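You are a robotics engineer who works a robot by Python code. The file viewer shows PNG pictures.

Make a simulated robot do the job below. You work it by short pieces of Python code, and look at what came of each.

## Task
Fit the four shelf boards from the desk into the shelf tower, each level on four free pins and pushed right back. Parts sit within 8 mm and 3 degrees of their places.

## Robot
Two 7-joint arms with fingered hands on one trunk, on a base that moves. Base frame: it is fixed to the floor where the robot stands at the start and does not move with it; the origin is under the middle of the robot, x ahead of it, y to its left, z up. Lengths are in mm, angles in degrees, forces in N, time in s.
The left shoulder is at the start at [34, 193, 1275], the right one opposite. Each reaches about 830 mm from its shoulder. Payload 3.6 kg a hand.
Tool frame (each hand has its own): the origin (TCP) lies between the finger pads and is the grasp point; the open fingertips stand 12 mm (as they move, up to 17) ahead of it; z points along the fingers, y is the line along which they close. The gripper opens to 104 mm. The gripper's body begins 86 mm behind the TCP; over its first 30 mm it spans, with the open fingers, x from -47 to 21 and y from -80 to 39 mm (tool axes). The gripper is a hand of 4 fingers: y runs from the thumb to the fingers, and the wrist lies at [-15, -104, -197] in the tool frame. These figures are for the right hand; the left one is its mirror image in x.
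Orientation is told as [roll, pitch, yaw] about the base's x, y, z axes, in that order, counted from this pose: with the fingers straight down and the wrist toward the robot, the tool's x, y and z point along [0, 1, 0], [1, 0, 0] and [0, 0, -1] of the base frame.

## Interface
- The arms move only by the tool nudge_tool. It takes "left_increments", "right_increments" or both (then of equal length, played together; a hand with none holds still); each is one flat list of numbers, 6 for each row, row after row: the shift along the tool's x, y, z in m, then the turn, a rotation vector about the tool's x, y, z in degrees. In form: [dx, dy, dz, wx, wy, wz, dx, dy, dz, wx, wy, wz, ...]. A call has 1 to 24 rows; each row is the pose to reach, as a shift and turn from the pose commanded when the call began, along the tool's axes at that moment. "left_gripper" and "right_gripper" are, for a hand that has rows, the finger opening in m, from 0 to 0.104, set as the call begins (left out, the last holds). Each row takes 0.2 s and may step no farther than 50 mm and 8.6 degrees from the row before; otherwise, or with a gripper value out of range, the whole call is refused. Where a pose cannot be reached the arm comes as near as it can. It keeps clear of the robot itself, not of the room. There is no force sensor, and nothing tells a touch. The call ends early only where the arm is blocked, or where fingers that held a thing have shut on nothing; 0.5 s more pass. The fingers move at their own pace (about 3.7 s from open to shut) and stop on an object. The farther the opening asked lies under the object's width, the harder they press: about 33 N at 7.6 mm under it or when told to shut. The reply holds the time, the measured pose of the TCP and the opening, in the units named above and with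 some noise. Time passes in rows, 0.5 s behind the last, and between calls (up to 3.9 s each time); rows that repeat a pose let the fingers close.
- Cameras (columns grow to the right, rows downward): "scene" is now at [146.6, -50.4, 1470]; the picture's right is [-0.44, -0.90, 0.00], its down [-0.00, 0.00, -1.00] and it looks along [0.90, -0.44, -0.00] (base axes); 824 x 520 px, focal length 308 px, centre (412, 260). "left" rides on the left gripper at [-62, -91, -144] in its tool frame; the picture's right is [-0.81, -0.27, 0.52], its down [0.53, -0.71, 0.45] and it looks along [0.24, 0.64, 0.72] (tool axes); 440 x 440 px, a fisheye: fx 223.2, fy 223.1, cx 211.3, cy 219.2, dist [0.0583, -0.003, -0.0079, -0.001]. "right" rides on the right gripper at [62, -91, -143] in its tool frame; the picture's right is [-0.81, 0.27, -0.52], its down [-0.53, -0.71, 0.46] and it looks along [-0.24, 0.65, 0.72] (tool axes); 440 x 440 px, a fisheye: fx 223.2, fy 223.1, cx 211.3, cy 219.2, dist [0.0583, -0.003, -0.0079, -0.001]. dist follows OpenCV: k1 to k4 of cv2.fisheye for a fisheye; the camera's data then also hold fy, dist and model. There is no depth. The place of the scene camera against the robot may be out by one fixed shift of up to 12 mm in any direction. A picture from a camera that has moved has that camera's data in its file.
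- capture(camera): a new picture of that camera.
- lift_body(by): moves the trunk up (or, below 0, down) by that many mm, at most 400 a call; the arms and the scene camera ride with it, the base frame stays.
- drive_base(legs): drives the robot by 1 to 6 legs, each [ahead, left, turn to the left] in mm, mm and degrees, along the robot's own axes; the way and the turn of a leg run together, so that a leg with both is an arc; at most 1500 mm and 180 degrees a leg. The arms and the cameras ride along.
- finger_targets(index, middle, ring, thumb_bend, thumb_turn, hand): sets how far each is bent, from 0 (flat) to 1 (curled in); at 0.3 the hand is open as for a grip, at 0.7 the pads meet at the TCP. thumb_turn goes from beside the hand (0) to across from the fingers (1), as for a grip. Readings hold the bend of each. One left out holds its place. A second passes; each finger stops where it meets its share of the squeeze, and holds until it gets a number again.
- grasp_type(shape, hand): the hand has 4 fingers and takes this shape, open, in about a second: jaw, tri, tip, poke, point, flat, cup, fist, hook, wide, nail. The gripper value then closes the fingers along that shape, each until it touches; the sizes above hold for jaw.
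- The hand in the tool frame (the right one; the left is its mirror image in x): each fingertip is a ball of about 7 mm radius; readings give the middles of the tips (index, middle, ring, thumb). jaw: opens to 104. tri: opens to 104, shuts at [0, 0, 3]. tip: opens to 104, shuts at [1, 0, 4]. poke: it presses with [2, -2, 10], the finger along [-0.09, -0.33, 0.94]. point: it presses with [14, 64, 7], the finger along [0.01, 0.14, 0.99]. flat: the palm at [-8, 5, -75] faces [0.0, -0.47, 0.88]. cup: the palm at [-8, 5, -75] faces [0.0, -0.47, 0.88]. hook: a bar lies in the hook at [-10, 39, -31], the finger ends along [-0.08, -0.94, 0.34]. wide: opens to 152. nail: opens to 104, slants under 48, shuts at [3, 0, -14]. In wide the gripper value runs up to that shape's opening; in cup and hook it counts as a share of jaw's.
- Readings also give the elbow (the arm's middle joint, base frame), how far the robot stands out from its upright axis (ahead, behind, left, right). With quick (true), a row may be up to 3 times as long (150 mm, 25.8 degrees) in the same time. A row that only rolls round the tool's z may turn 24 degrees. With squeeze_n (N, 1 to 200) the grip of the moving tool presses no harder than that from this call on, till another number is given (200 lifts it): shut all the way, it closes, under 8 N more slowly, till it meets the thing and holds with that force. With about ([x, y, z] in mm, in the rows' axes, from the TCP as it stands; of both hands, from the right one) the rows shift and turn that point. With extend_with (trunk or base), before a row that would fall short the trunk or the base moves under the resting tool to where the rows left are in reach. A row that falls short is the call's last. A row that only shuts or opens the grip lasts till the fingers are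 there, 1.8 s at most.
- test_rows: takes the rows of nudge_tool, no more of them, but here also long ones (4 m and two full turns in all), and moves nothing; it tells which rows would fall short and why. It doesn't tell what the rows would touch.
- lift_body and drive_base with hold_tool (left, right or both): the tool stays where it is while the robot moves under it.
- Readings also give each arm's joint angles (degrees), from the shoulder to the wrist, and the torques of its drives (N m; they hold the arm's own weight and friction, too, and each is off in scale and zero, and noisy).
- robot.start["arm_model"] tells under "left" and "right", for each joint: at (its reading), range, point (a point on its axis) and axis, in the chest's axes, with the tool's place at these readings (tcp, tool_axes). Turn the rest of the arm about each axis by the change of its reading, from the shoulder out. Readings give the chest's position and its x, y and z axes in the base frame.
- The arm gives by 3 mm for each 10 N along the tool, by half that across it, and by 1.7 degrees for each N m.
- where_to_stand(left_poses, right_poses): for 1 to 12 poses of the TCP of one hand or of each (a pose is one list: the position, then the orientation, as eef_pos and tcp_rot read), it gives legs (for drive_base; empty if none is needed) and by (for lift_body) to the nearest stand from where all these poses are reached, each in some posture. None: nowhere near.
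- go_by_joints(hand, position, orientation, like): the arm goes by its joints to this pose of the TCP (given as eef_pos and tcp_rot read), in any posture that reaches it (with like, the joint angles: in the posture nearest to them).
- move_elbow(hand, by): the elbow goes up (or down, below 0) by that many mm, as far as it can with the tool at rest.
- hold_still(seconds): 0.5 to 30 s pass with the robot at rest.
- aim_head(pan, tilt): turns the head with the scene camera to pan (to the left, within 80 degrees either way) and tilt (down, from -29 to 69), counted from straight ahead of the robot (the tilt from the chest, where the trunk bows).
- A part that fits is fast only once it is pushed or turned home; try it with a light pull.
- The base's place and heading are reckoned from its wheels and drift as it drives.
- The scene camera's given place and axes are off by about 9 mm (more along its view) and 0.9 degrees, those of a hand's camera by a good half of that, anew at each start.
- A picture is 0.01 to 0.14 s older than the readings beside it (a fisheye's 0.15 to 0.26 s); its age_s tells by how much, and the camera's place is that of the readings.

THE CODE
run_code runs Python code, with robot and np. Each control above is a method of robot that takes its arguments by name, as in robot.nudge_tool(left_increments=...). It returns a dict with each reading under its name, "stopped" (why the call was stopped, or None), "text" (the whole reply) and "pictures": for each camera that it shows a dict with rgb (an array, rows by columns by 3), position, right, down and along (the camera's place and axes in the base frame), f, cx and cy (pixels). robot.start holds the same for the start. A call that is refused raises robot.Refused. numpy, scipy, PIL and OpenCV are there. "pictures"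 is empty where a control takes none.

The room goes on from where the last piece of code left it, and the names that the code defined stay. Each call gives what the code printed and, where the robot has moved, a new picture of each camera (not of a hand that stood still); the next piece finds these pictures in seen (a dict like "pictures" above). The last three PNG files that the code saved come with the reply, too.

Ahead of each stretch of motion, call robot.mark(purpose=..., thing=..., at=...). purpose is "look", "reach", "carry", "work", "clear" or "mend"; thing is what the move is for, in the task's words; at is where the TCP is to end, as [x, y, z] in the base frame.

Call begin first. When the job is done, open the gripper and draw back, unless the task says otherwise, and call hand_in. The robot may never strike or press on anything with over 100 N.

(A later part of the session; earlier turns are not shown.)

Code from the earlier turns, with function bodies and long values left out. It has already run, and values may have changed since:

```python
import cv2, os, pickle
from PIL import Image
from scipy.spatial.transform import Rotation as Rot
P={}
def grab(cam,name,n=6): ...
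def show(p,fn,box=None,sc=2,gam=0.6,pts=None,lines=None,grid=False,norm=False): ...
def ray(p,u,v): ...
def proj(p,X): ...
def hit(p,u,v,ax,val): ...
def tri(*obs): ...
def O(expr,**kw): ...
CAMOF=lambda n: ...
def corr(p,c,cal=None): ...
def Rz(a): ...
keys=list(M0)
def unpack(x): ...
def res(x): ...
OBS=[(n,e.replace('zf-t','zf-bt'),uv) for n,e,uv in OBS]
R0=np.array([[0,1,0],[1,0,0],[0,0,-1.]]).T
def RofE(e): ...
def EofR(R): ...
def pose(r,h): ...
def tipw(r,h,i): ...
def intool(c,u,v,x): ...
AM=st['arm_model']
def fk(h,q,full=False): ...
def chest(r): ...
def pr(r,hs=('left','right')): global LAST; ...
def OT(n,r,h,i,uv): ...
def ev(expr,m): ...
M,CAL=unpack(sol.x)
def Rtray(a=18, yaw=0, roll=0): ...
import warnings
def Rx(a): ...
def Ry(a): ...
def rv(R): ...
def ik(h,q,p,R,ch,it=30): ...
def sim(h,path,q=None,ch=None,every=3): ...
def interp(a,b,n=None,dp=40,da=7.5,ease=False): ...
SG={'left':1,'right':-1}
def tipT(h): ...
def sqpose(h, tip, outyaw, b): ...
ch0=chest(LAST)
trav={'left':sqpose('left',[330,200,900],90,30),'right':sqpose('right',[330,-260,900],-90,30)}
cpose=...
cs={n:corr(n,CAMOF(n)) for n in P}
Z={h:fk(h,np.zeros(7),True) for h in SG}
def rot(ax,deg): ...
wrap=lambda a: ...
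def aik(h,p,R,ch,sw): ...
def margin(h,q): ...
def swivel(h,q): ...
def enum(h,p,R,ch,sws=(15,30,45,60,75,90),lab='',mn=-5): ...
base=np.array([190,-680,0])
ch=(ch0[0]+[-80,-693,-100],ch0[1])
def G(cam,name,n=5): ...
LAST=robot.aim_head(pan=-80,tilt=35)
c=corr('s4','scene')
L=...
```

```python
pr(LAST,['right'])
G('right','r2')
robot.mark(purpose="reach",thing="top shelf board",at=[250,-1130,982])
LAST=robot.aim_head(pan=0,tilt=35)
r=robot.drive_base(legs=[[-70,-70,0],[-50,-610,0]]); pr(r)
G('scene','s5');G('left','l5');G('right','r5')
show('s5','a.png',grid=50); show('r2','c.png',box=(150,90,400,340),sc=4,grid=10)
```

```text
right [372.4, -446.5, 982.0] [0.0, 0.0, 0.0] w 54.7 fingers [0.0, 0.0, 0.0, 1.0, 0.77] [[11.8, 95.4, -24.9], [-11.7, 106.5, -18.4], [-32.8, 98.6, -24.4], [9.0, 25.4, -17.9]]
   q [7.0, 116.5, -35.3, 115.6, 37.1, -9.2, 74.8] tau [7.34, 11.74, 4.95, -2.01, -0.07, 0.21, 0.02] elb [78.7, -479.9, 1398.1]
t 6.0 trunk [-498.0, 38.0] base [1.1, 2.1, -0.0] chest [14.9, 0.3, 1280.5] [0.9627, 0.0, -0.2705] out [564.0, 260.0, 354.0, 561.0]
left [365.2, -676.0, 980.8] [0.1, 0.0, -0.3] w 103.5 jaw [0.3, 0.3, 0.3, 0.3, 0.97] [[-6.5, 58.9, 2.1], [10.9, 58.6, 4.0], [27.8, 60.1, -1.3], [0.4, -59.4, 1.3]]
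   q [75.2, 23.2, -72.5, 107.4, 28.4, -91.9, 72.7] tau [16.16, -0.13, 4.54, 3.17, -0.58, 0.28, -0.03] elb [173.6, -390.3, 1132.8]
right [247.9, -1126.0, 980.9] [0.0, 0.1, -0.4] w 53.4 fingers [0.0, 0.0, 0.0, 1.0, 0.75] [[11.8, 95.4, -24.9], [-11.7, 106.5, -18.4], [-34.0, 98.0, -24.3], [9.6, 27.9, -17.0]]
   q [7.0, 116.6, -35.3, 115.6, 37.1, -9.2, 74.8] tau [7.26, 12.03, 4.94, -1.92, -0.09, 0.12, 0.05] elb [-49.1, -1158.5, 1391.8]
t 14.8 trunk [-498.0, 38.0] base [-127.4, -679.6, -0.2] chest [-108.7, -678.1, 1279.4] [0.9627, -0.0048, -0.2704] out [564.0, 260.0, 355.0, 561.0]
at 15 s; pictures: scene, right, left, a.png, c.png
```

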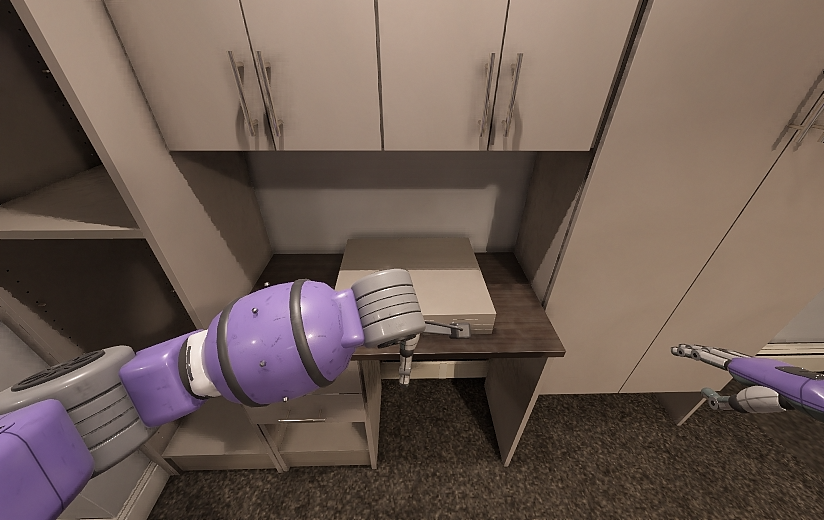

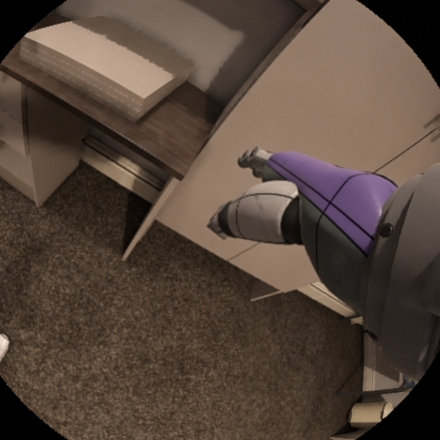

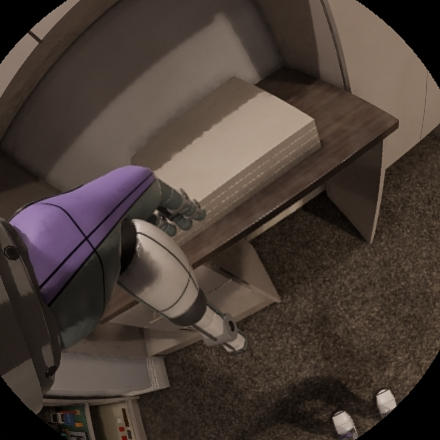

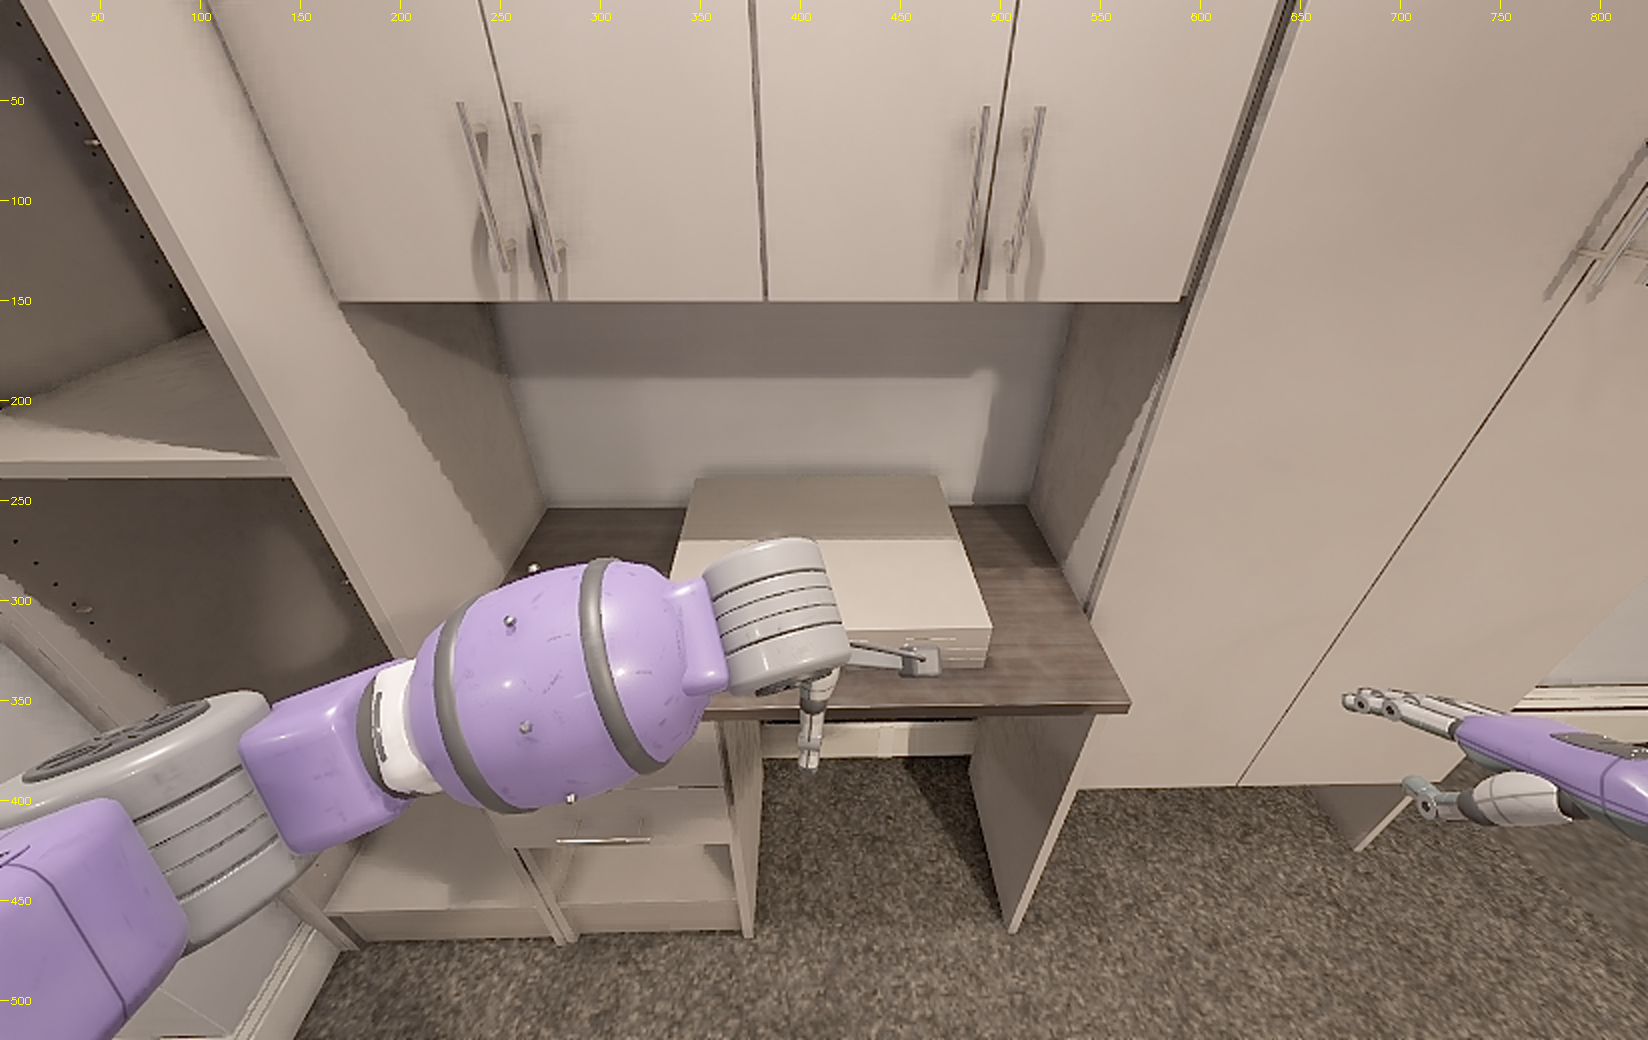

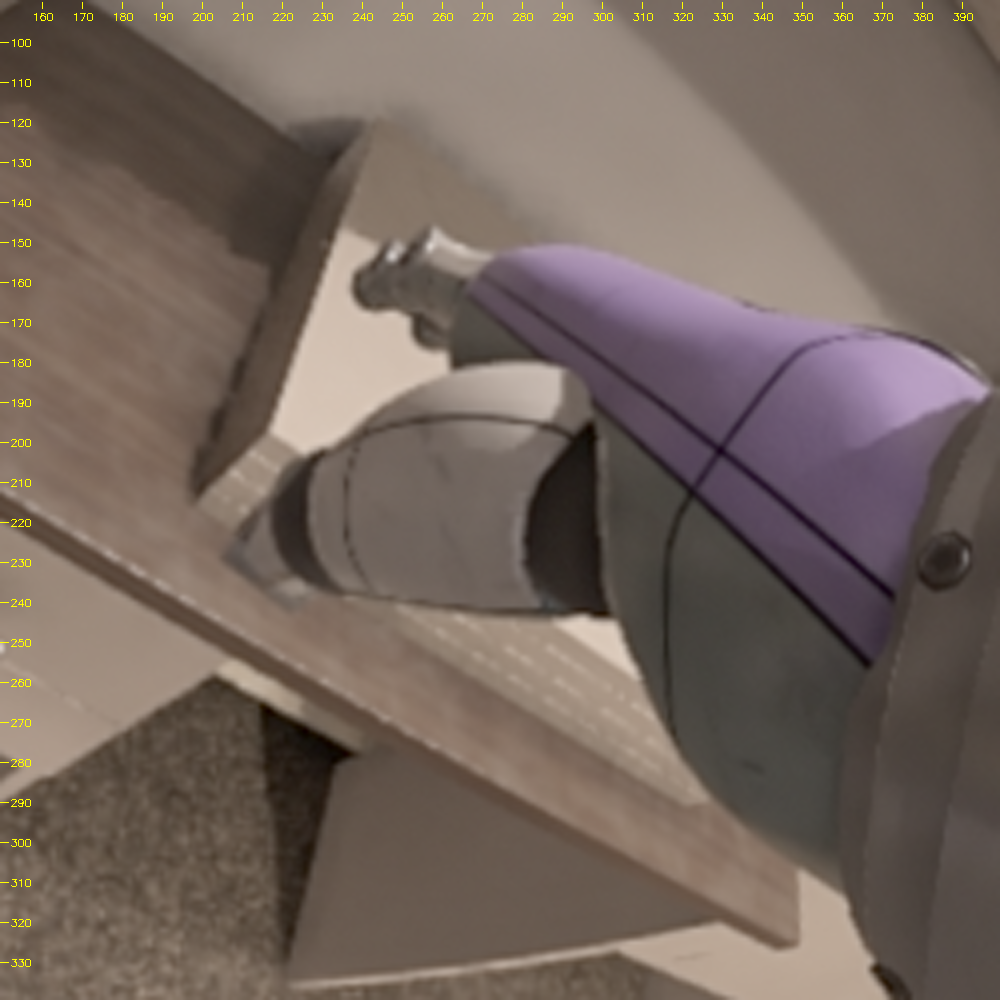

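```python
def boxE(f,a,b,c,vis=None):
    E=[]
    for z in c:
        E+=[(f(a[0],b[0],z),f(a[1],b[0],z)),(f(a[1],b[0],z),f(a[1],b[1],z)),(f(a[1],b[1],z),f(a[0],b[1],z)),(f(a[0],b[1],z),f(a[0],b[0],z))]
    return E
show('s5','a.png',box=(250,220,590,370),sc=5,grid=10)
show('l5','b.png',box=(120,50,420,260),sc=5,grid=10)
show('r5','c.png',box=(0,0,260,270),sc=5,grid=10)
```

```text
at 15 s; pictures: a.png, b.png, c.png
```

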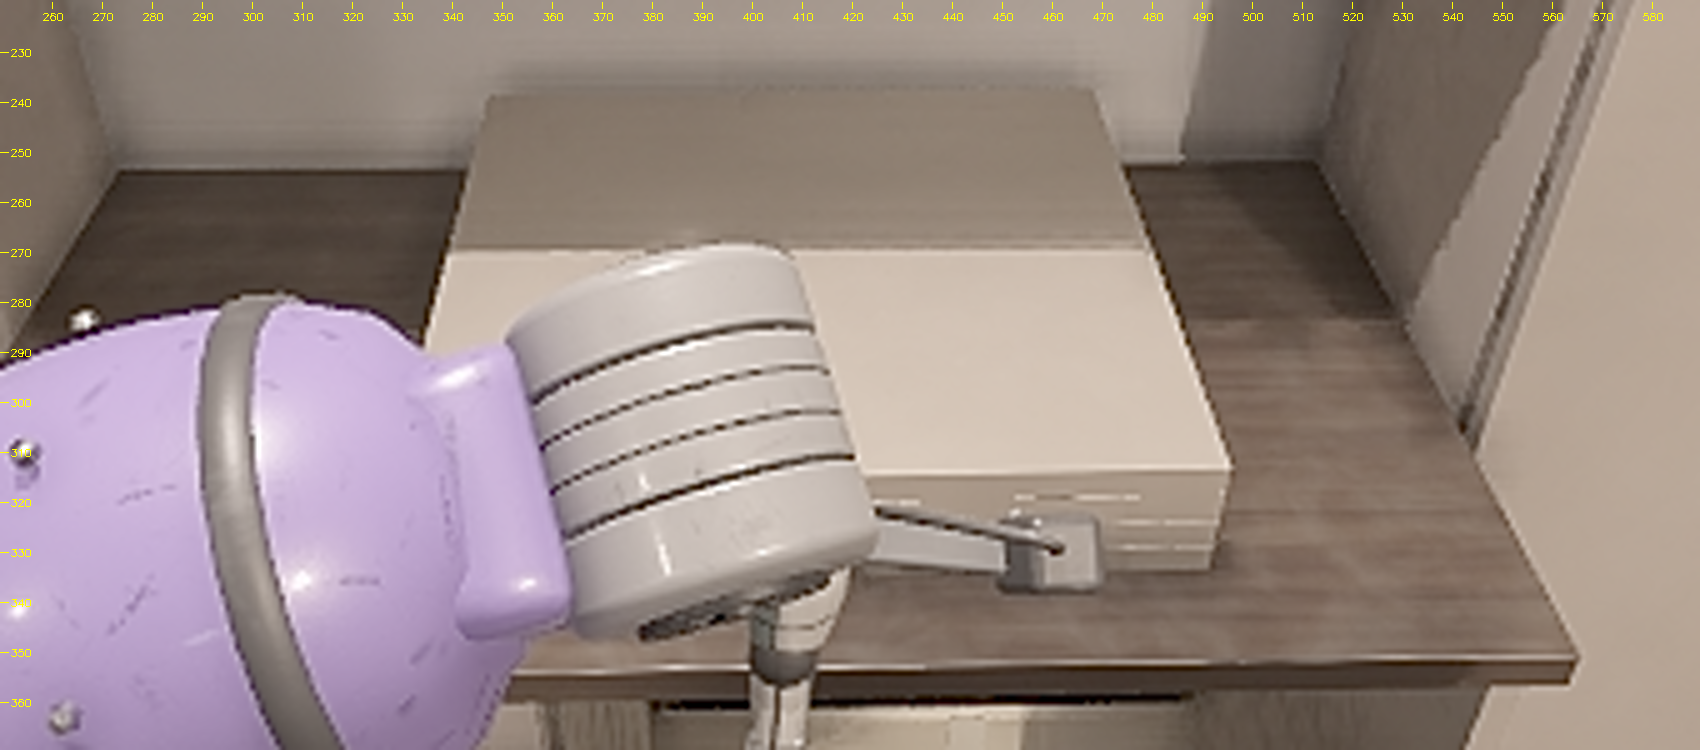

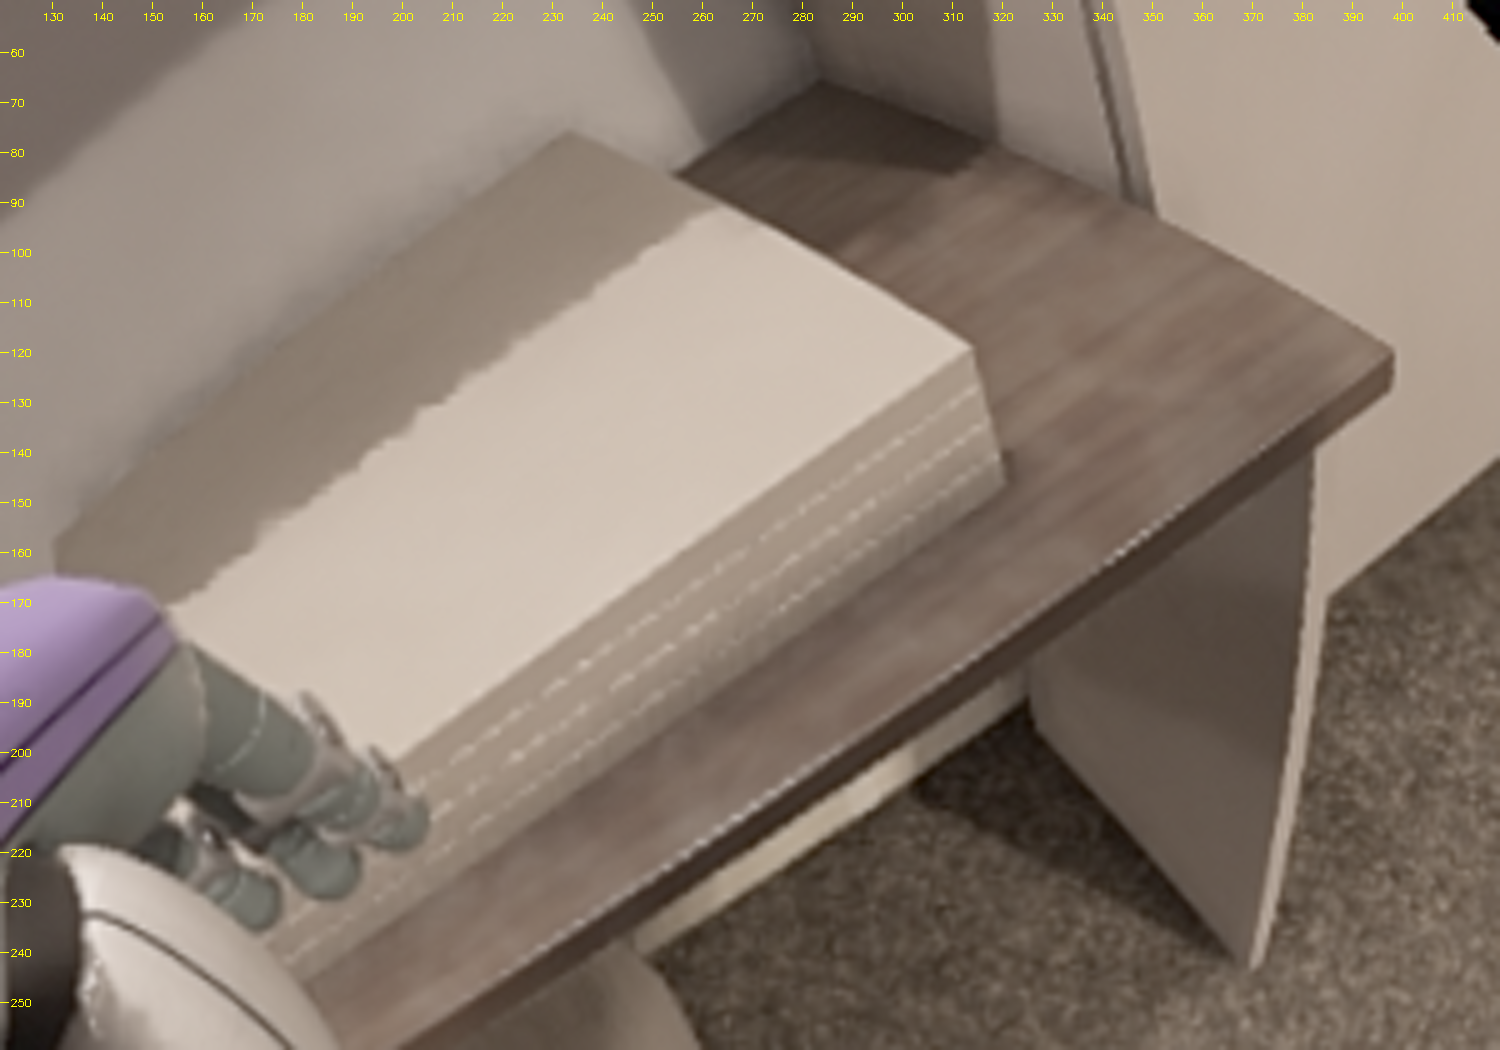

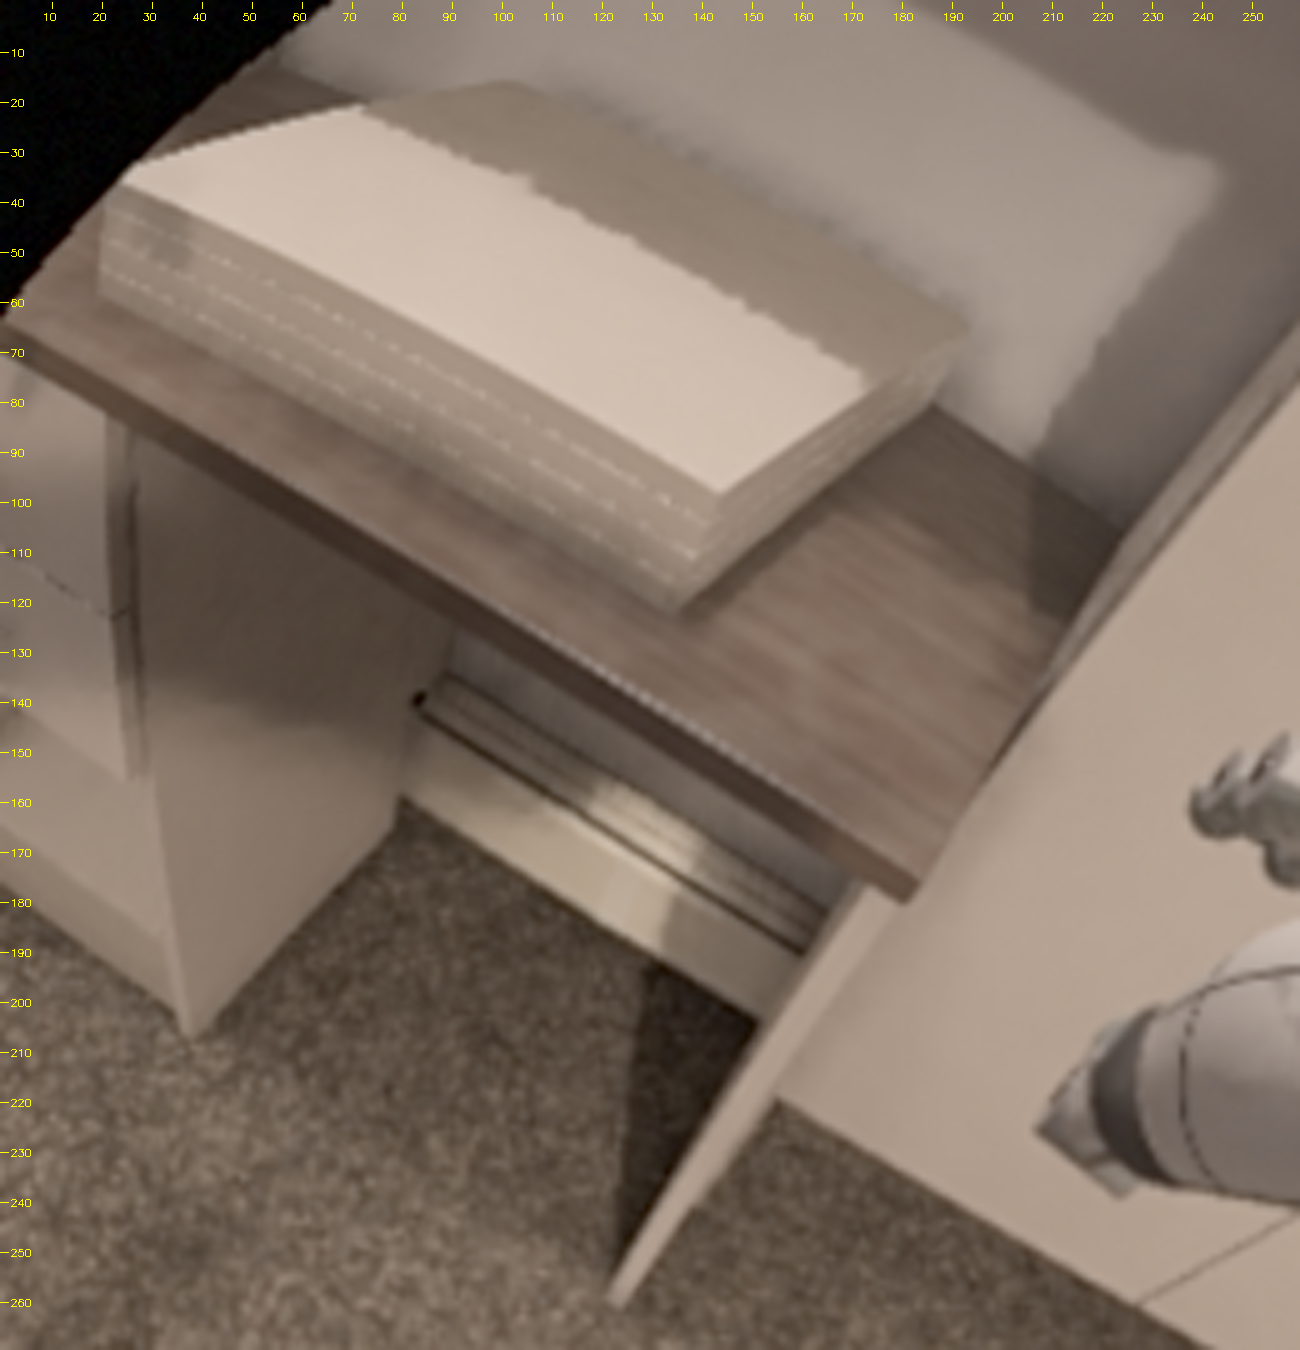

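```python
V={k:float(M[k]) for k in keys if k!='psi'}; V.update(xc=690,zc=1215,yc1=-440,yc2=-660,yc3=-880,yc4=-1100,ydF=-1113,xl=545,yl=-1110,yl2=-590)
PRI={}
for c,sg in [('scene',[.6,.6,.6,6,6,10]),('left',[.4,.4,.4,3,3,5]),('right',[.4,.4,.4,3,3,5])]:
    for i in range(6): V[f'{c}{i}']=CAL[c][i]; PRI[f'{c}{i}']=(0,sg[i])
for i in range(3): V[f'shift{i}']=CAL['shift'][i]; PRI[f'shift{i}']=(0,5)
STN={n:0 for n in ['s0','s1','s2','s3','s4','l0','r0','r1','r2']}; STN.update(s5=1,l5=1,r5=1)
V.update(a0=M['psi'],tx0=0.,ty0=0.,a1=M['psi'],tx1=0.,ty1=0.); PRI.update(tx0=(0,.01),ty0=(0,.01)); CUR=1
def newstation():
    global CUR
    CUR+=1
    for k in ['a','tx','ty']: V[f'{k}{CUR}']=V[f'{k}{CUR-1}']
def G(cam,name,n=5):
    p=grab(cam,name,n); p['st']=LAST; STN[name]=CUR; return p
def F2B(k=None,v=None):
    v=v or V; k=CUR if k is None else k; return rot([0,0,1],v[f'a{k}']),np.array([v[f'tx{k}'],v[f'ty{k}'],0])
def camB(n,v=None):
    v=v or V; c=CAMOF(n)
    e=np.array([v[f'{c}{i}']+v.get(f'n_{n}_{i}',0) for i in range(6)])
    return corr(n,c,{c:e,'shift':np.array([v[f'shift{i}'] for i in range(3)])})
def camF(n,v=None):
    q=camB(n,v); R,t=F2B(STN[n],v); q['position']=R.T@(q['position']-t)
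    for k in ['right','down','along']: q[k]=R.T@q[k]
    return q
_cc={}
class Tr(dict):
    def __getitem__(s,k): s.used.add(k); return dict.__getitem__(s,k)
    def get(s,k,d=None):
        if k in s: s.used.add(k)
        return dict.get(s,k,d)
def E(expr,v=None):
    v=v or V
    if expr not in _cc: _cc[expr]=compile(expr,'e','eval')
    g={'S':lambda a,b,c: np.array([v['sx0'],v['sy0'],v['zd']])+rot([0,0,1],v['spsi'])@[a,b,c],
       'B':lambda nm,a,b,c: np.array([v[nm+'x'],v[nm+'y'],v[nm+'z']])+rot([0,0,1],v[nm+'yaw'])@rot([0,1,0],v[nm+'pit'])@rot([1,0,0],v[nm+'rol'])@[a,b,c]}
    return np.array(eval(_cc[expr],g,v),float)
EOBS=[]  # (image, exprA, exprB, uv array, sigma)
def camdirs(n,uv):
    q=dict(P[n]); q.update(right=np.array([1.,0,0]),down=np.array([0,1.,0]),along=np.array([0,0,1.])); return np.array([ray(q,*x)[1] for x in uv])
def imres(n,v):
    cf=camF(n,v); r=[]; Rc=np.array([cf['right'],cf['down'],cf['along']])
    ob=[o for o in OBS if o[0]==n]
    if ob:
        R,t=F2B(STN[n],v); X=np.array([E(o[1],v) if isinstance(o[1],str) else R.T@(o[1]-t) for o in ob])
        sg=np.array([0.5 if isinstance(o[1],str) else (0.8 if n[0]=='s' else 1.8) for o in ob])
        r.append(np.nan_to_num((proj(cf,X)-np.array([o[2] for o in ob]))/sg[:,None],nan=50).ravel())
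    for o in EOBS:
        if o[0]==n:
            nn=Rc@np.cross(E(o[1],v)-cf['position'],E(o[2],v)-cf['position']); r.append(o[5]@nn/np.linalg.norm(nn)*cf['f']/o[4])
    return np.concatenate(r) if r else np.zeros(0)
def BA(free=None,ims=None,it=8,verbose=True):
    ims=ims or sorted(set(o[0] for o in OBS+EOBS))
    for n in ims:
        for i in range(6):
            k=f'n_{n}_{i}'; V.setdefault(k,0.); PRI[k]=(0,(0.04 if n[0]=='s' else 0.08) if i<3 else 0.5)
    dep={}
    for n in ims:
        t=Tr(V); t.used=set(); imres(n,t); dep[n]=[k for k in t.used if k in V and (free is None or k in free or k.startswith('n_'))]
    ks=sorted(set(sum(dep.values(),[]))); ix={k:i for i,k in enumerate(ks)}
    for _ in range(it):
        H=np.eye(len(ks))*1e-5; g=np.zeros(len(ks))
        for n in ims:
            r0=imres(n,V); J=np.zeros((len(r0),len(dep[n])))
            for j,k in enumerate(dep[n]):
                V[k]+=1e-3; J[:,j]=(imres(n,V)-r0)/1e-3; V[k]-=1e-3
            w=1/(1+(r0/2)**2); ii=[ix[k] for k in dep[n]]; H[np.ix_(ii,ii)]+=J.T@(J*w[:,None]); g[ii]+=J.T@(w*r0)
        for k in ks:
            if k in PRI: H[ix[k],ix[k]]+=1/PRI[k][1]**2; g[ix[k]]+=(V[k]-PRI[k][0])/PRI[k][1]**2
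        d=-np.linalg.solve(H,g)
        for k in ks: V[k]+=d[ix[k]]
        if np.abs(d).max()<0.02: break
    SD=dict(zip(ks,np.sqrt(np.diag(np.linalg.inv(H)))))
    if verbose:
        print(' '.join(f"{k}={V[k]:.2f}±{SD[k]:.1f}" for k in ks if not k.startswith('n_')))
        print('rms',{n:round(float(np.sqrt((imres(n,V)**2).mean())),2) for n in ims})
        for n in ims:
            ob=[o for o in OBS if o[0]==n]; rr=imres(n,V)[:2*len(ob)].reshape(-1,2)
            for o,x in zip(ob,rr):
                if np.abs(x).max()>3: print('  out',o,x)
    return SD
O('S(sd,0,sh)',s5=(347.2,238.7),l5=(130,158),r5=(101,15.7),s4=(72,328))
O('S(sd,-sw,sh)',s5=(468.2,237.4),l5=(233,75.5),r5=(193.5,64.5),s4=(197,237))
O('S(0,-sw,sh)',s5=(495.7,313.5),l5=(314,118.7),r5=(143.2,98.3))
O('S(0,-sw,0)',s5=(491.5,333.3),l5=(320.7,146.3),r5=(134.7,122.3))
O('S(0,0,0)',r5=(19.5,58.5))
O('xw,yR-t,zd',s5=(273.3,253.5));O('xw,ydR,zd',s5=(513,251.7),l5=(283.7,65.7),s4=(231.5,231))
O('xd,ydF,zd',s5=(565,351.3),l5=(398.3,119.7),r5=(183.2,176.7));O('xd,ydF,zd-dt',s5=(563,356.3),l5=(398,127.3),r5=(180.5,180.7))
O('xl,yl,0',s5=(506.5,466.5),l5=(370.3,243),r5=(123,260.3),s1=(523.3,379),r0=(222.5,336),s2=(692,452))
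O('xl,yl2,0',s5=(373.5,468.5),r5=(38,206.5),s2=(555,439.5),r0=(135,296.5))
O('xc,yc1,zc',s5=(275.5,150.3),s0=(449,375.5),s1=(394.5,151.5),s2=(704.5,107.5))
O('xc,yc2,zc',s5=(382.5,150.3),s0=(525,360.5),s1=(471,137),s4=(151,152))
O('xc,yc3,zc',s5=(487.5,150.3),s0=(582.5,349),s1=(528.5,126))
O('xp2,yL-pl/2,z4',s5=(45.5,71.3));O('xp1,yL-pl/2,z3',s5=(41.5,303.5))
O('xf,yR,0',s5=(281,472))
SD=BA()
```

```text
a0=1.13±0.1 a1=1.19±0.1 bt=19.30±0.7 dt=22.20±0.9 h0=1462.65±0.9 hp=32.07±0.1 left0=-0.14±0.1 left1=0.39±0.1 left2=0.51±0.1 left3=-0.44±0.9 left4=-4.73±0.8 left5=6.06±1.1 pl=11.39±0.5 right0=-0.64±0.1 right1=0.01±0.1 right2=0.00±0.1 right3=-1.39±0.9 right4=3.91±0.9 right5=-3.25±1.4 scene0=0.06±0.0 scene1=0.12±0.1 scene2=-0.43±0.0 scene3=7.83±1.3 scene4=0.21±1.2 scene5=-13.65±0.9 sd=382.80±1.2 sh=75.53±0.8 shift0=3.84±1.0 shift1=1.83±1.4 shift2=0.47±1.5 spsi=0.77±0.1 sw=434.48±1.1 sx0=572.40±1.1 sy0=-490.03±1.2 t=28.13±1.2 tx0=0.00±0.0 tx1=-1.01±1.4 ty0=-0.00±0.0 ty1=3.68±2.0 xb=988.14±2.7 xc=675.06±1.5 xd=514.59±0.9 xf=543.78±1.1 xff=547.42±1.5 xl=545.14±1.3 xp1=588.77±1.3 xp2=935.84±2.3 xs0=547.68±2.0 xs1=986.70±3.3 xw=977.85±2.3 yL=214.68±1.3 yR=-174.48±0.9 yc1=-419.71±1.3 yc2=-643.69±1.7 yc3=-867.09±2.2 yd=-194.63±0.9 ydF=-1102.61±2.1 ydR=-1102.37±2.5 yl=-1095.07±1.7 yl2=-556.72±1.8 z1=369.41±3.0 z2=624.02±2.2 z3=876.35±1.4 z4=1347.38±0.7 z5=1597.54±1.2 zb=153.24±4.2 zc=1224.63±0.8 zd=761.00±1.2 zf=1107.92±1.1 zs=1601.23±1.2
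rms {'l0': 0.84, 'l5': 0.54, 'r0': 1.04, 'r1': 0.06, 'r5': 1.26, 's0': 0.58, 's1': 0.71, 's2': 0.83, 's3': 0.81, 's4': 1.27, 's5': 1.37}
  out ('s5', 'xw,yR-t,zd', (273.3, 253.5)) [3.376 0.822]
  out ('s5', 'xf,yR,0', (281, 472)) [-5.72  -0.555]
at 15 s; pictures: none, as the robot has not moved
```

```python
def toB(ps): R,t=F2B(); return R@ps[0]+t,R@ps[1]
def toF(ps,k=None): R,t=F2B(k); return R.T@(ps[0]-t),R.T@ps[1]
def poseF(h,r=None): return toF(pose(r or LAST,h))
def chestF(r=None): return toF(chest(r or LAST))
def tipsF(h,r=None):
    r=r or LAST; p,R=poseF(h,r); return p+np.array(r[h+'_fingertips'])@R.T
def baseF(r=None):
    b=(r or LAST)['robot x, y, heading']; p,R=toF((np.array([b[0],b[1],0]),Rz(b[2]))); return np.array([p[0],p[1],np.degrees(np.arctan2(R[1,0],R[0,0]))])
r=robot.lift_body(by=-100); pr(r)
print(chestF(),baseF())
```

```text
left [364.8, -677.4, 880.9] [0.2, 0.1, -0.3] w 103.5 jaw [0.3, 0.3, 0.3, 0.3, 0.97] [[-6.5, 58.9, 2.1], [10.9, 58.6, 4.0], [27.8, 60.1, -1.3], [0.4, -59.4, 1.3]]
   q [63.1, 10.7, -46.2, 115.8, 5.9, -106.6, 48.5] tau [13.51, -1.92, 2.19, 4.77, -0.47, 0.6, 0.07] elb [140.3, -451.6, 918.6]
right [248.2, -1127.1, 881.5] [0.0, 0.1, -0.4] w 53.4 fingers [0.0, 0.0, 0.0, 1.0, 0.75] [[11.8, 95.4, -24.9], [-11.7, 106.5, -18.4], [-34.0, 98.0, -24.3], [9.6, 27.9, -17.0]]
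   q [37.3, 117.3, -51.2, 121.5, 43.6, -10.3, 63.6] tau [4.77, 11.45, 5.12, -1.95, -0.14, 0.27, 0.01] elb [-58.0, -1160.3, 1289.0]
t 16.6 trunk [-398.0, 138.0] base [-127.4, -679.8, -0.2] chest [-69.2, -678.2, 1174.1] [0.8797, -0.0043, -0.4756] out [564.0, 260.0, 300.0, 569.0]
(array([ -82.379, -680.313, 1174.1  ]), array([[ 0.879,  0.026,  0.475],
       [-0.023,  1.   , -0.012],
       [-0.476,  0.   ,  0.88 ]])) [-140.6   -680.7     -1.393]
at 17 s; pictures: scene, right, left
```

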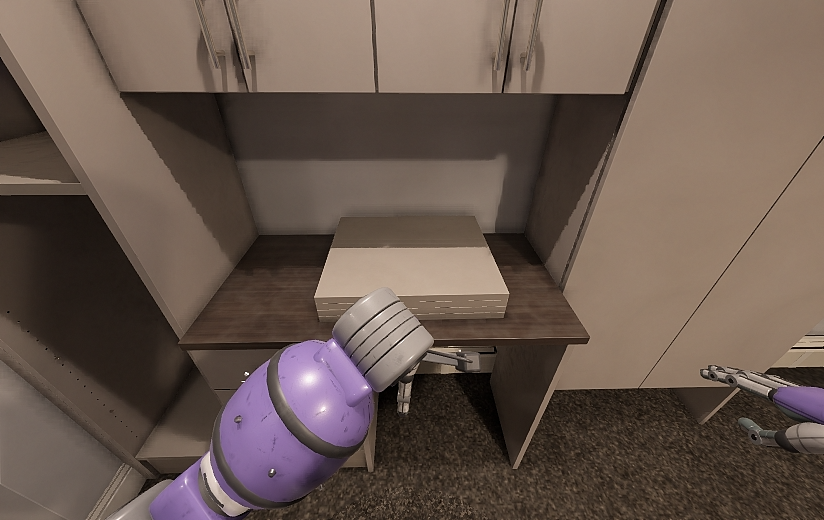

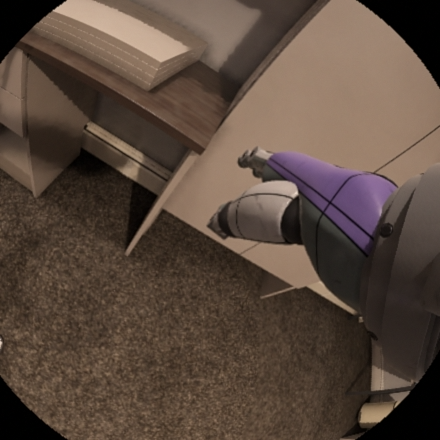

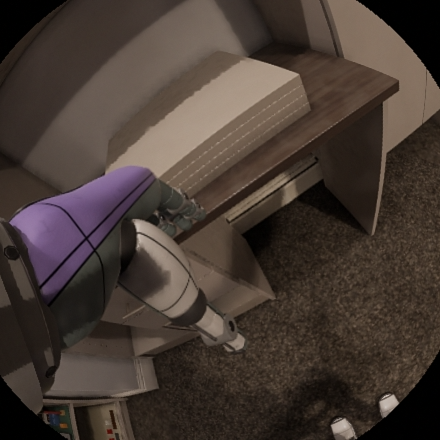

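```python
from scipy.ndimage import map_coordinates, gaussian_filter1d
G('scene','s6');G('left','l6');G('right','r6')
def gray(n):
    if 'g' not in P[n]: P[n]['g']=np.sqrt(P[n]['rgb'].mean(2)+2)
    return P[n]['g']
def edge(n,ea,eb,w=2.5,rng=(.06,.94),N=16,sg=0.45,pol=0,add=True,minfrac=.35,thr=0.05):
    cf=camF(n); A,B=E(ea),E(eb); g=gray(n); out=[]
    ts=np.arange(-w-1.5,w+1.51,0.25)
    for s in np.linspace(*rng,N):
        q=proj(cf,[A+(B-A)*s,A+(B-A)*(s+1e-3)])
        if not np.all(np.isfinite(q)) or not(w+3<q[0,0]<g.shape[1]-w-4 and w+3<q[0,1]<g.shape[0]-w-4): continue
        if n[0]!='s' and np.hypot(q[0,0]-211,q[0,1]-219)>248: continue
        d=q[1]-q[0]; d/=np.linalg.norm(d); nn=np.array([-d[1],d[0]])
        pp=q[0]+ts[:,None,None]*nn+np.arange(-2.5,2.6,1)[None,:,None]*d
        pf=map_coordinates(g,[pp[...,1],pp[...,0]],order=1).mean(1)
        gr=gaussian_filter1d(pf**2,2.0,order=1)*4/(2*pf.mean()); a=np.abs(gr) if pol==0 else gr*pol
        i=6+np.argmax(a[6:-6])
        if a[i]<thr or a[i]<a[i-1] or a[i]<a[i+1]: continue
        off=ts[i]+0.25*0.5*(a[i-1]-a[i+1])/(a[i-1]-2*a[i]+a[i+1]-1e-12); out.append((s,off,np.sign(gr[i]),*(q[0]+off*nn)))
    if len(out)<4: return None
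    o=np.array(out); D=camdirs(n,o[:,3:]); best=None
    for i in range(len(o)):
        for j in range(i+2,len(o)):
            nn=np.cross(D[i],D[j]); m=np.abs(D@nn/np.linalg.norm(nn)*cf['f'])<0.45
            if best is None or m.sum()>best.sum(): best=m
    if best.sum()<max(4,minfrac*N): return None
    rec=(n,ea,eb,o[best,3:],sg*np.sqrt(best.sum()/4),D[best])
    if add:
        EOBS[:]=[x for x in EOBS if x[:3]!=rec[:3]]; EOBS.append(rec)
    return int(best.sum()),round(float(o[best,1].mean()),2)
def showE(n,fn,box=None,sc=2,extra=(),pts=None,**kw):
    cf=camF(n); L=[(E(a),E(b)) for a,b in extra]
    show(cf,fn,box=box,sc=sc,lines=L,pts=pts,**kw); im=np.array(Image.open(fn)); x0,y0=(box or (0,0))[:2]
    for o in EOBS:
        if o[0]==n:
            for u,v in o[3]: cv2.circle(im,(int(round((u-x0+.5)*sc-.5)),int(round((v-y0+.5)*sc-.5))),2,(255,0,0),-1)
    Image.fromarray(im).save(fn)
def stackE(top='sh'): return [(f'S(0,0,{top})',f'S(0,-sw,{top})'),(f'S(0,0,{top})',f'S(sd,0,{top})'),(f'S(0,-sw,{top})',f'S(sd,-sw,{top})'),('S(0,0,0)','S(0,-sw,0)')]
DESK=[('xd,yd,zd','xd,ydF,zd'),('xw,yR-t,zd','xw,-420,zd'),('xw,-1000,zd','xw,ydR,zd'),('xd,ydF,zd','660,ydF,zd'),('700,ydR,zd','xw,ydR,zd'),('xf,yR-t,zd','xw,yR-t,zd'),('xc,-220,zc','xc,-1080,zc')]
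for n in ['s5','l5','r5','s6','l6','r6','s1','s2','r0']:
    print(n,[edge(n,a,b) for a,b in stackE()+DESK])
SD=BA()
showE('s6','a.png',box=(100,60,700,400),sc=2.5)
SC=E('S(sd/2,-sw/2,0)'); TH=V['sh']/4; print(SC,TH)
OFF={'left':-70,'right':-30}
def cpose(h,s,ztop,gap=0,dz=0,xe=625,ye=None,c0=None,a0=None):
    c0=SC if c0 is None else c0; a0=V['spsi'] if a0 is None else a0; ye=c0[1] if ye is None else ye
    g=1-(1-s)**2.5; c=np.array([c0[0]+(xe-c0[0])*g,c0[1]+(ye-c0[1])*s,ztop-7.5+dz]); th=a0+(90-a0)*s
    return sqpose(h,c+Rz(th)@[OFF[h],SG[h]*(V['sw']/2+7+gap),0],SG[h]*90+th,26-8*s)
def chAt(b,r=None):
    b0=baseF(r); cp,cR=chestF(r); R=Rz(b[2]-b0[2]); return R@(cp-[b0[0],b0[1],0])+[b[0],b[1],0],R@cR
BD=np.array([150,SC[1]+40,0])
for h in SG:
    for s in [0,.3,.6,1]: enum(h,*cpose(h,s,836.5),chAt(BD),sws=(55,70,85),lab=s,mn=5)
```

```text
s5 [(8, -0.24), (11, -0.38), (16, 0.12), None, (12, -0.03), (16, -0.32), (16, -0.67), (16, 0.41), (15, 0.24), (9, -1.39), (16, 0.06)]
l5 [(11, -0.02), (6, -0.81), (16, 0.42), (15, 0.12), (13, 0.14), None, (16, -0.16), (16, 0.36), (16, 0.39), None, None]
r5 [(14, -0.58), (9, -0.19), (15, -0.16), (16, -0.38), (10, 0.02), None, (16, 0.33), (16, 1.37), (15, 0.47), None, None]
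s6 [(14, -0.38), (15, -0.44), (16, 0.33), (10, -0.3), (12, 0.08), (16, -0.3), (16, -0.77), (16, 0.6), (16, 0.4), (16, -2.02), (16, -0.31)]
l6 [(11, 0.23), (11, -0.32), (15, -0.23), (10, 0.46), (8, 0.72), None, (15, 0.36), (16, -0.75), (9, -0.57), (6, -0.4), None]
r6 [(10, -0.18), None, (13, 0.29), (13, 0.01), (9, 0.58), None, None, (12, 1.62), (15, 0.7), None, None]
s1 [(9, 0.04), (16, 0.15), (16, 0.43), (8, 0.31), (10, 0.28), (14, -0.73), (10, -0.68), (8, 0.9), (15, 0.02), (6, 1.81), (16, -0.13)]
s2 [(12, -0.8), (16, 0.09), (13, 0.67), (9, 0.46), (11, 0.39), (12, -2.07), (8, -0.55), None, (10, -0.01), (7, 0.27), (7, -0.28)]
r0 [(6, 1.27), (14, -0.03), None, (11, 0.39), (14, 0.36), (16, -0.05), None, (9, 0.18), None, (9, -2.05), None]
a0=1.10±0.1 a1=1.22±0.1 bt=19.32±0.7 dt=22.31±0.8 h0=1462.59±0.8 hp=32.14±0.1 left0=-0.09±0.1 left1=0.41±0.1 left2=0.42±0.1 left3=-0.44±0.8 left4=-4.68±0.7 left5=5.59±0.9 pl=11.34±0.5 right0=-0.52±0.1 right1=0.10±0.1 right2=-0.07±0.1 right3=-1.84±0.8 right4=3.85±0.8 right5=-1.99±1.1 scene0=0.05±0.0 scene1=0.14±0.1 scene2=-0.44±0.0 scene3=7.43±1.2 scene4=0.21±1.2 scene5=-13.60±0.9 sd=382.92±1.1 sh=76.01±0.3 shift0=3.98±1.0 shift1=1.54±1.3 shift2=0.36±1.4 spsi=0.78±0.1 sw=435.23±0.9 sx0=572.23±0.9 sy0=-489.49±1.0 t=24.84±0.6 tx0=-0.00±0.0 tx1=-1.54±1.2 ty0=0.00±0.0 ty1=3.29±1.6 xb=989.85±2.5 xc=676.15±1.3 xd=514.28±0.8 xf=544.33±1.1 xff=548.47±1.4 xl=546.35±1.2 xp1=589.94±1.2 xp2=938.22±2.1 xs0=548.78±2.0 xs1=988.86±3.2 xw=980.69±1.6 yL=215.56±1.2 yR=-174.44±0.8 yc1=-419.75±1.2 yc2=-643.91±1.5 yc3=-867.55±1.9 yd=-194.34±0.9 ydF=-1104.17±1.9 ydR=-1103.39±1.9 yl=-1096.06±1.6 yl2=-557.31±1.7 z1=366.65±2.8 z2=622.01±2.0 z3=875.15±1.3 z4=1347.04±0.7 z5=1597.73±1.2 zb=150.53±4.0 zc=1224.44±0.7 zd=761.46±1.0 zf=1107.18±1.0 zs=1601.41±1.2
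rms {'l0': 1.02, 'l5': 0.43, 'l6': 0.31, 'r0': 0.9, 'r1': 0.14, 'r5': 0.7, 'r6': 0.39, 's0': 0.62, 's1': 1.02, 's2': 0.96, 's3': 0.78, 's4': 1.47, 's5': 0.67, 's6': 0.3}
  out ('l0', 'xf,yR-t,0', (353.5, 290)) [-3.533  2.613]
  out ('r0', 'xd,yd,zd', (65.5, 159)) [-3.555 -0.901]
  out ('r0', 'xd,yd,zd-dt', (65.5, 166)) [-4.139 -0.386]
  out ('r5', 'xd,ydF,zd', (183.2, 176.7)) [ 3.113 -1.307]
  out ('s2', 'xf,yR-t,0', (467.5, 432.5)) [-4.323  1.086]
  out ('s5', 'xf,yR,0', (281, 472)) [-6.088 -0.472]
[ 766.62  -704.487  761.463] 19.001871309258064
-- left 0
  sw 70 [  93.   30.  -67.   87.   60. -106.  140.] m9 elb [ 486. -336. 1054.]
  sw 70 [  93.   30.  -67.   87. -120.  106.  -40.] m9 elb [ 486. -336. 1054.]
  sw 85 [104.  33. -84.  87.  72. -96. 144.] m19 elb [ 496. -325. 1100.]
  sw 85 [ 104.   33.  -84.   87. -108.   96.  -36.] m19 elb [ 496. -325. 1100.]
-- left 0.3
  sw 85 [  98.   34.  -84.  119.   78. -105. -158.] m10 elb [ 484. -318. 1073.]
  sw 85 [  98.   34.  -84.  119. -102.  105.   22.] m10 elb [ 484. -318. 1073.]
-- left 0.6
  sw 85 [  94.   19.  -86.  123.   83. -105. -112.] m10 elb [ 505. -394. 1043.]
  sw 85 [ 94.  19. -86. 123. -97. 105.  68.] m10 elb [ 505. -394. 1043.]
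-- left 1
  sw 70 [  84.   -0.  -77.  103.   78. -106.  -80.] m9 elb [ 487. -500.  994.]
  sw 70 [  84.   -0.  -77.  103. -102.  106.  100.] m9 elb [ 487. -500.  994.]
  sw 85 [ 95.   1. -87. 103.  87. -94. -79.] m21 elb [ 514. -492. 1043.]
  sw 85 [ 95.   1. -87. 103. -93.  94. 101.] m21 elb [ 514. -492. 1043.]
-- right 0
  sw 55 [  87.   30.  -49.   73.   46. -108.  116.] m7 elb [ 475. -991. 1033.]
  sw 55 [  87.   30.  -49.   73. -134.  108.  -64.] m7 elb [ 475. -991. 1033.]
  sw 70 [  95.   34.  -66.   73.   59. -101.  122.] m14 elb [  481. -1010.  1069.]
  sw 70 [  95.   34.  -66.   73. -121.  101.  -58.] m14 elb [  481. -1010.  1069.]
  sw 85 [105.  37. -84.  73.  72. -92. 126.] m23 elb [  487. -1019.  1108.]
  sw 85 [ 105.   37.  -84.   73. -108.   92.  -54.] m23 elb [  487. -1019.  1108.]
-- right 0.3
  sw 55 [  85.   30.  -49.   77.   42. -104.   92.] m11 elb [ 472. -991. 1027.]
  sw 55 [  85.   30.  -49.   77. -138.  104.  -88.] m11 elb [ 472. -991. 1027.]
  sw 70 [ 94.  34. -65.  77.  55. -97.  98.] m18 elb [  479. -1010.  1064.]
  sw 70 [  94.   34.  -65.   77. -125.   97.  -82.] m18 elb [  479. -1010.  1064.]
  sw 85 [105.  37. -84.  77.  67. -89. 103.] m26 elb [  486. -1020.  1105.]
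  sw 85 [ 105.   37.  -84.   77. -113.   89.  -77.] m26 elb [  486. -1020.  1105.]
-- right 0.6
  sw 55 [ 88.  23. -51.  72.  40. -97.  68.] m18 elb [ 489. -959. 1030.]
  sw 55 [  88.   23.  -51.   72. -140.   97. -112.] m18 elb [ 489. -959. 1030.]
  sw 70 [ 96.  28. -67.  72.  52. -90.  74.] m25 elb [ 496. -977. 1065.]
  sw 70 [  96.   28.  -67.   72. -128.   90. -106.] m25 elb [ 496. -977. 1065.]
  sw 85 [105.  30. -84.  72.  64. -82.  79.] m33 elb [ 504. -986. 1103.]
  sw 85 [ 105.   30.  -84.   72. -116.   82. -101.] m33 elb [ 504. -986. 1103.]
-- right 1
  sw 55 [ 92.  11. -55.  59.  41. -84.  36.] m31 elb [ 512. -892. 1043.]
  sw 55 [  92.   11.  -55.   59. -139.   84. -144.] m25 elb [ 512. -892. 1043.]
  sw 70 [ 99.  14. -70.  59.  53. -78.  42.] m37 elb [ 520. -906. 1070.]
  sw 70 [  99.   14.  -70.   59. -127.   78. -138.] m34 elb [ 520. -906. 1070.]
  sw 85 [106.  16. -85.  59.  65. -71.  46.] m39 elb [ 527. -913. 1100.]
  sw 85 [ 106.   16.  -85.   59. -115.   71. -134.] m38 elb [ 527. -913. 1100.]
at 17 s; pictures: a.png
```

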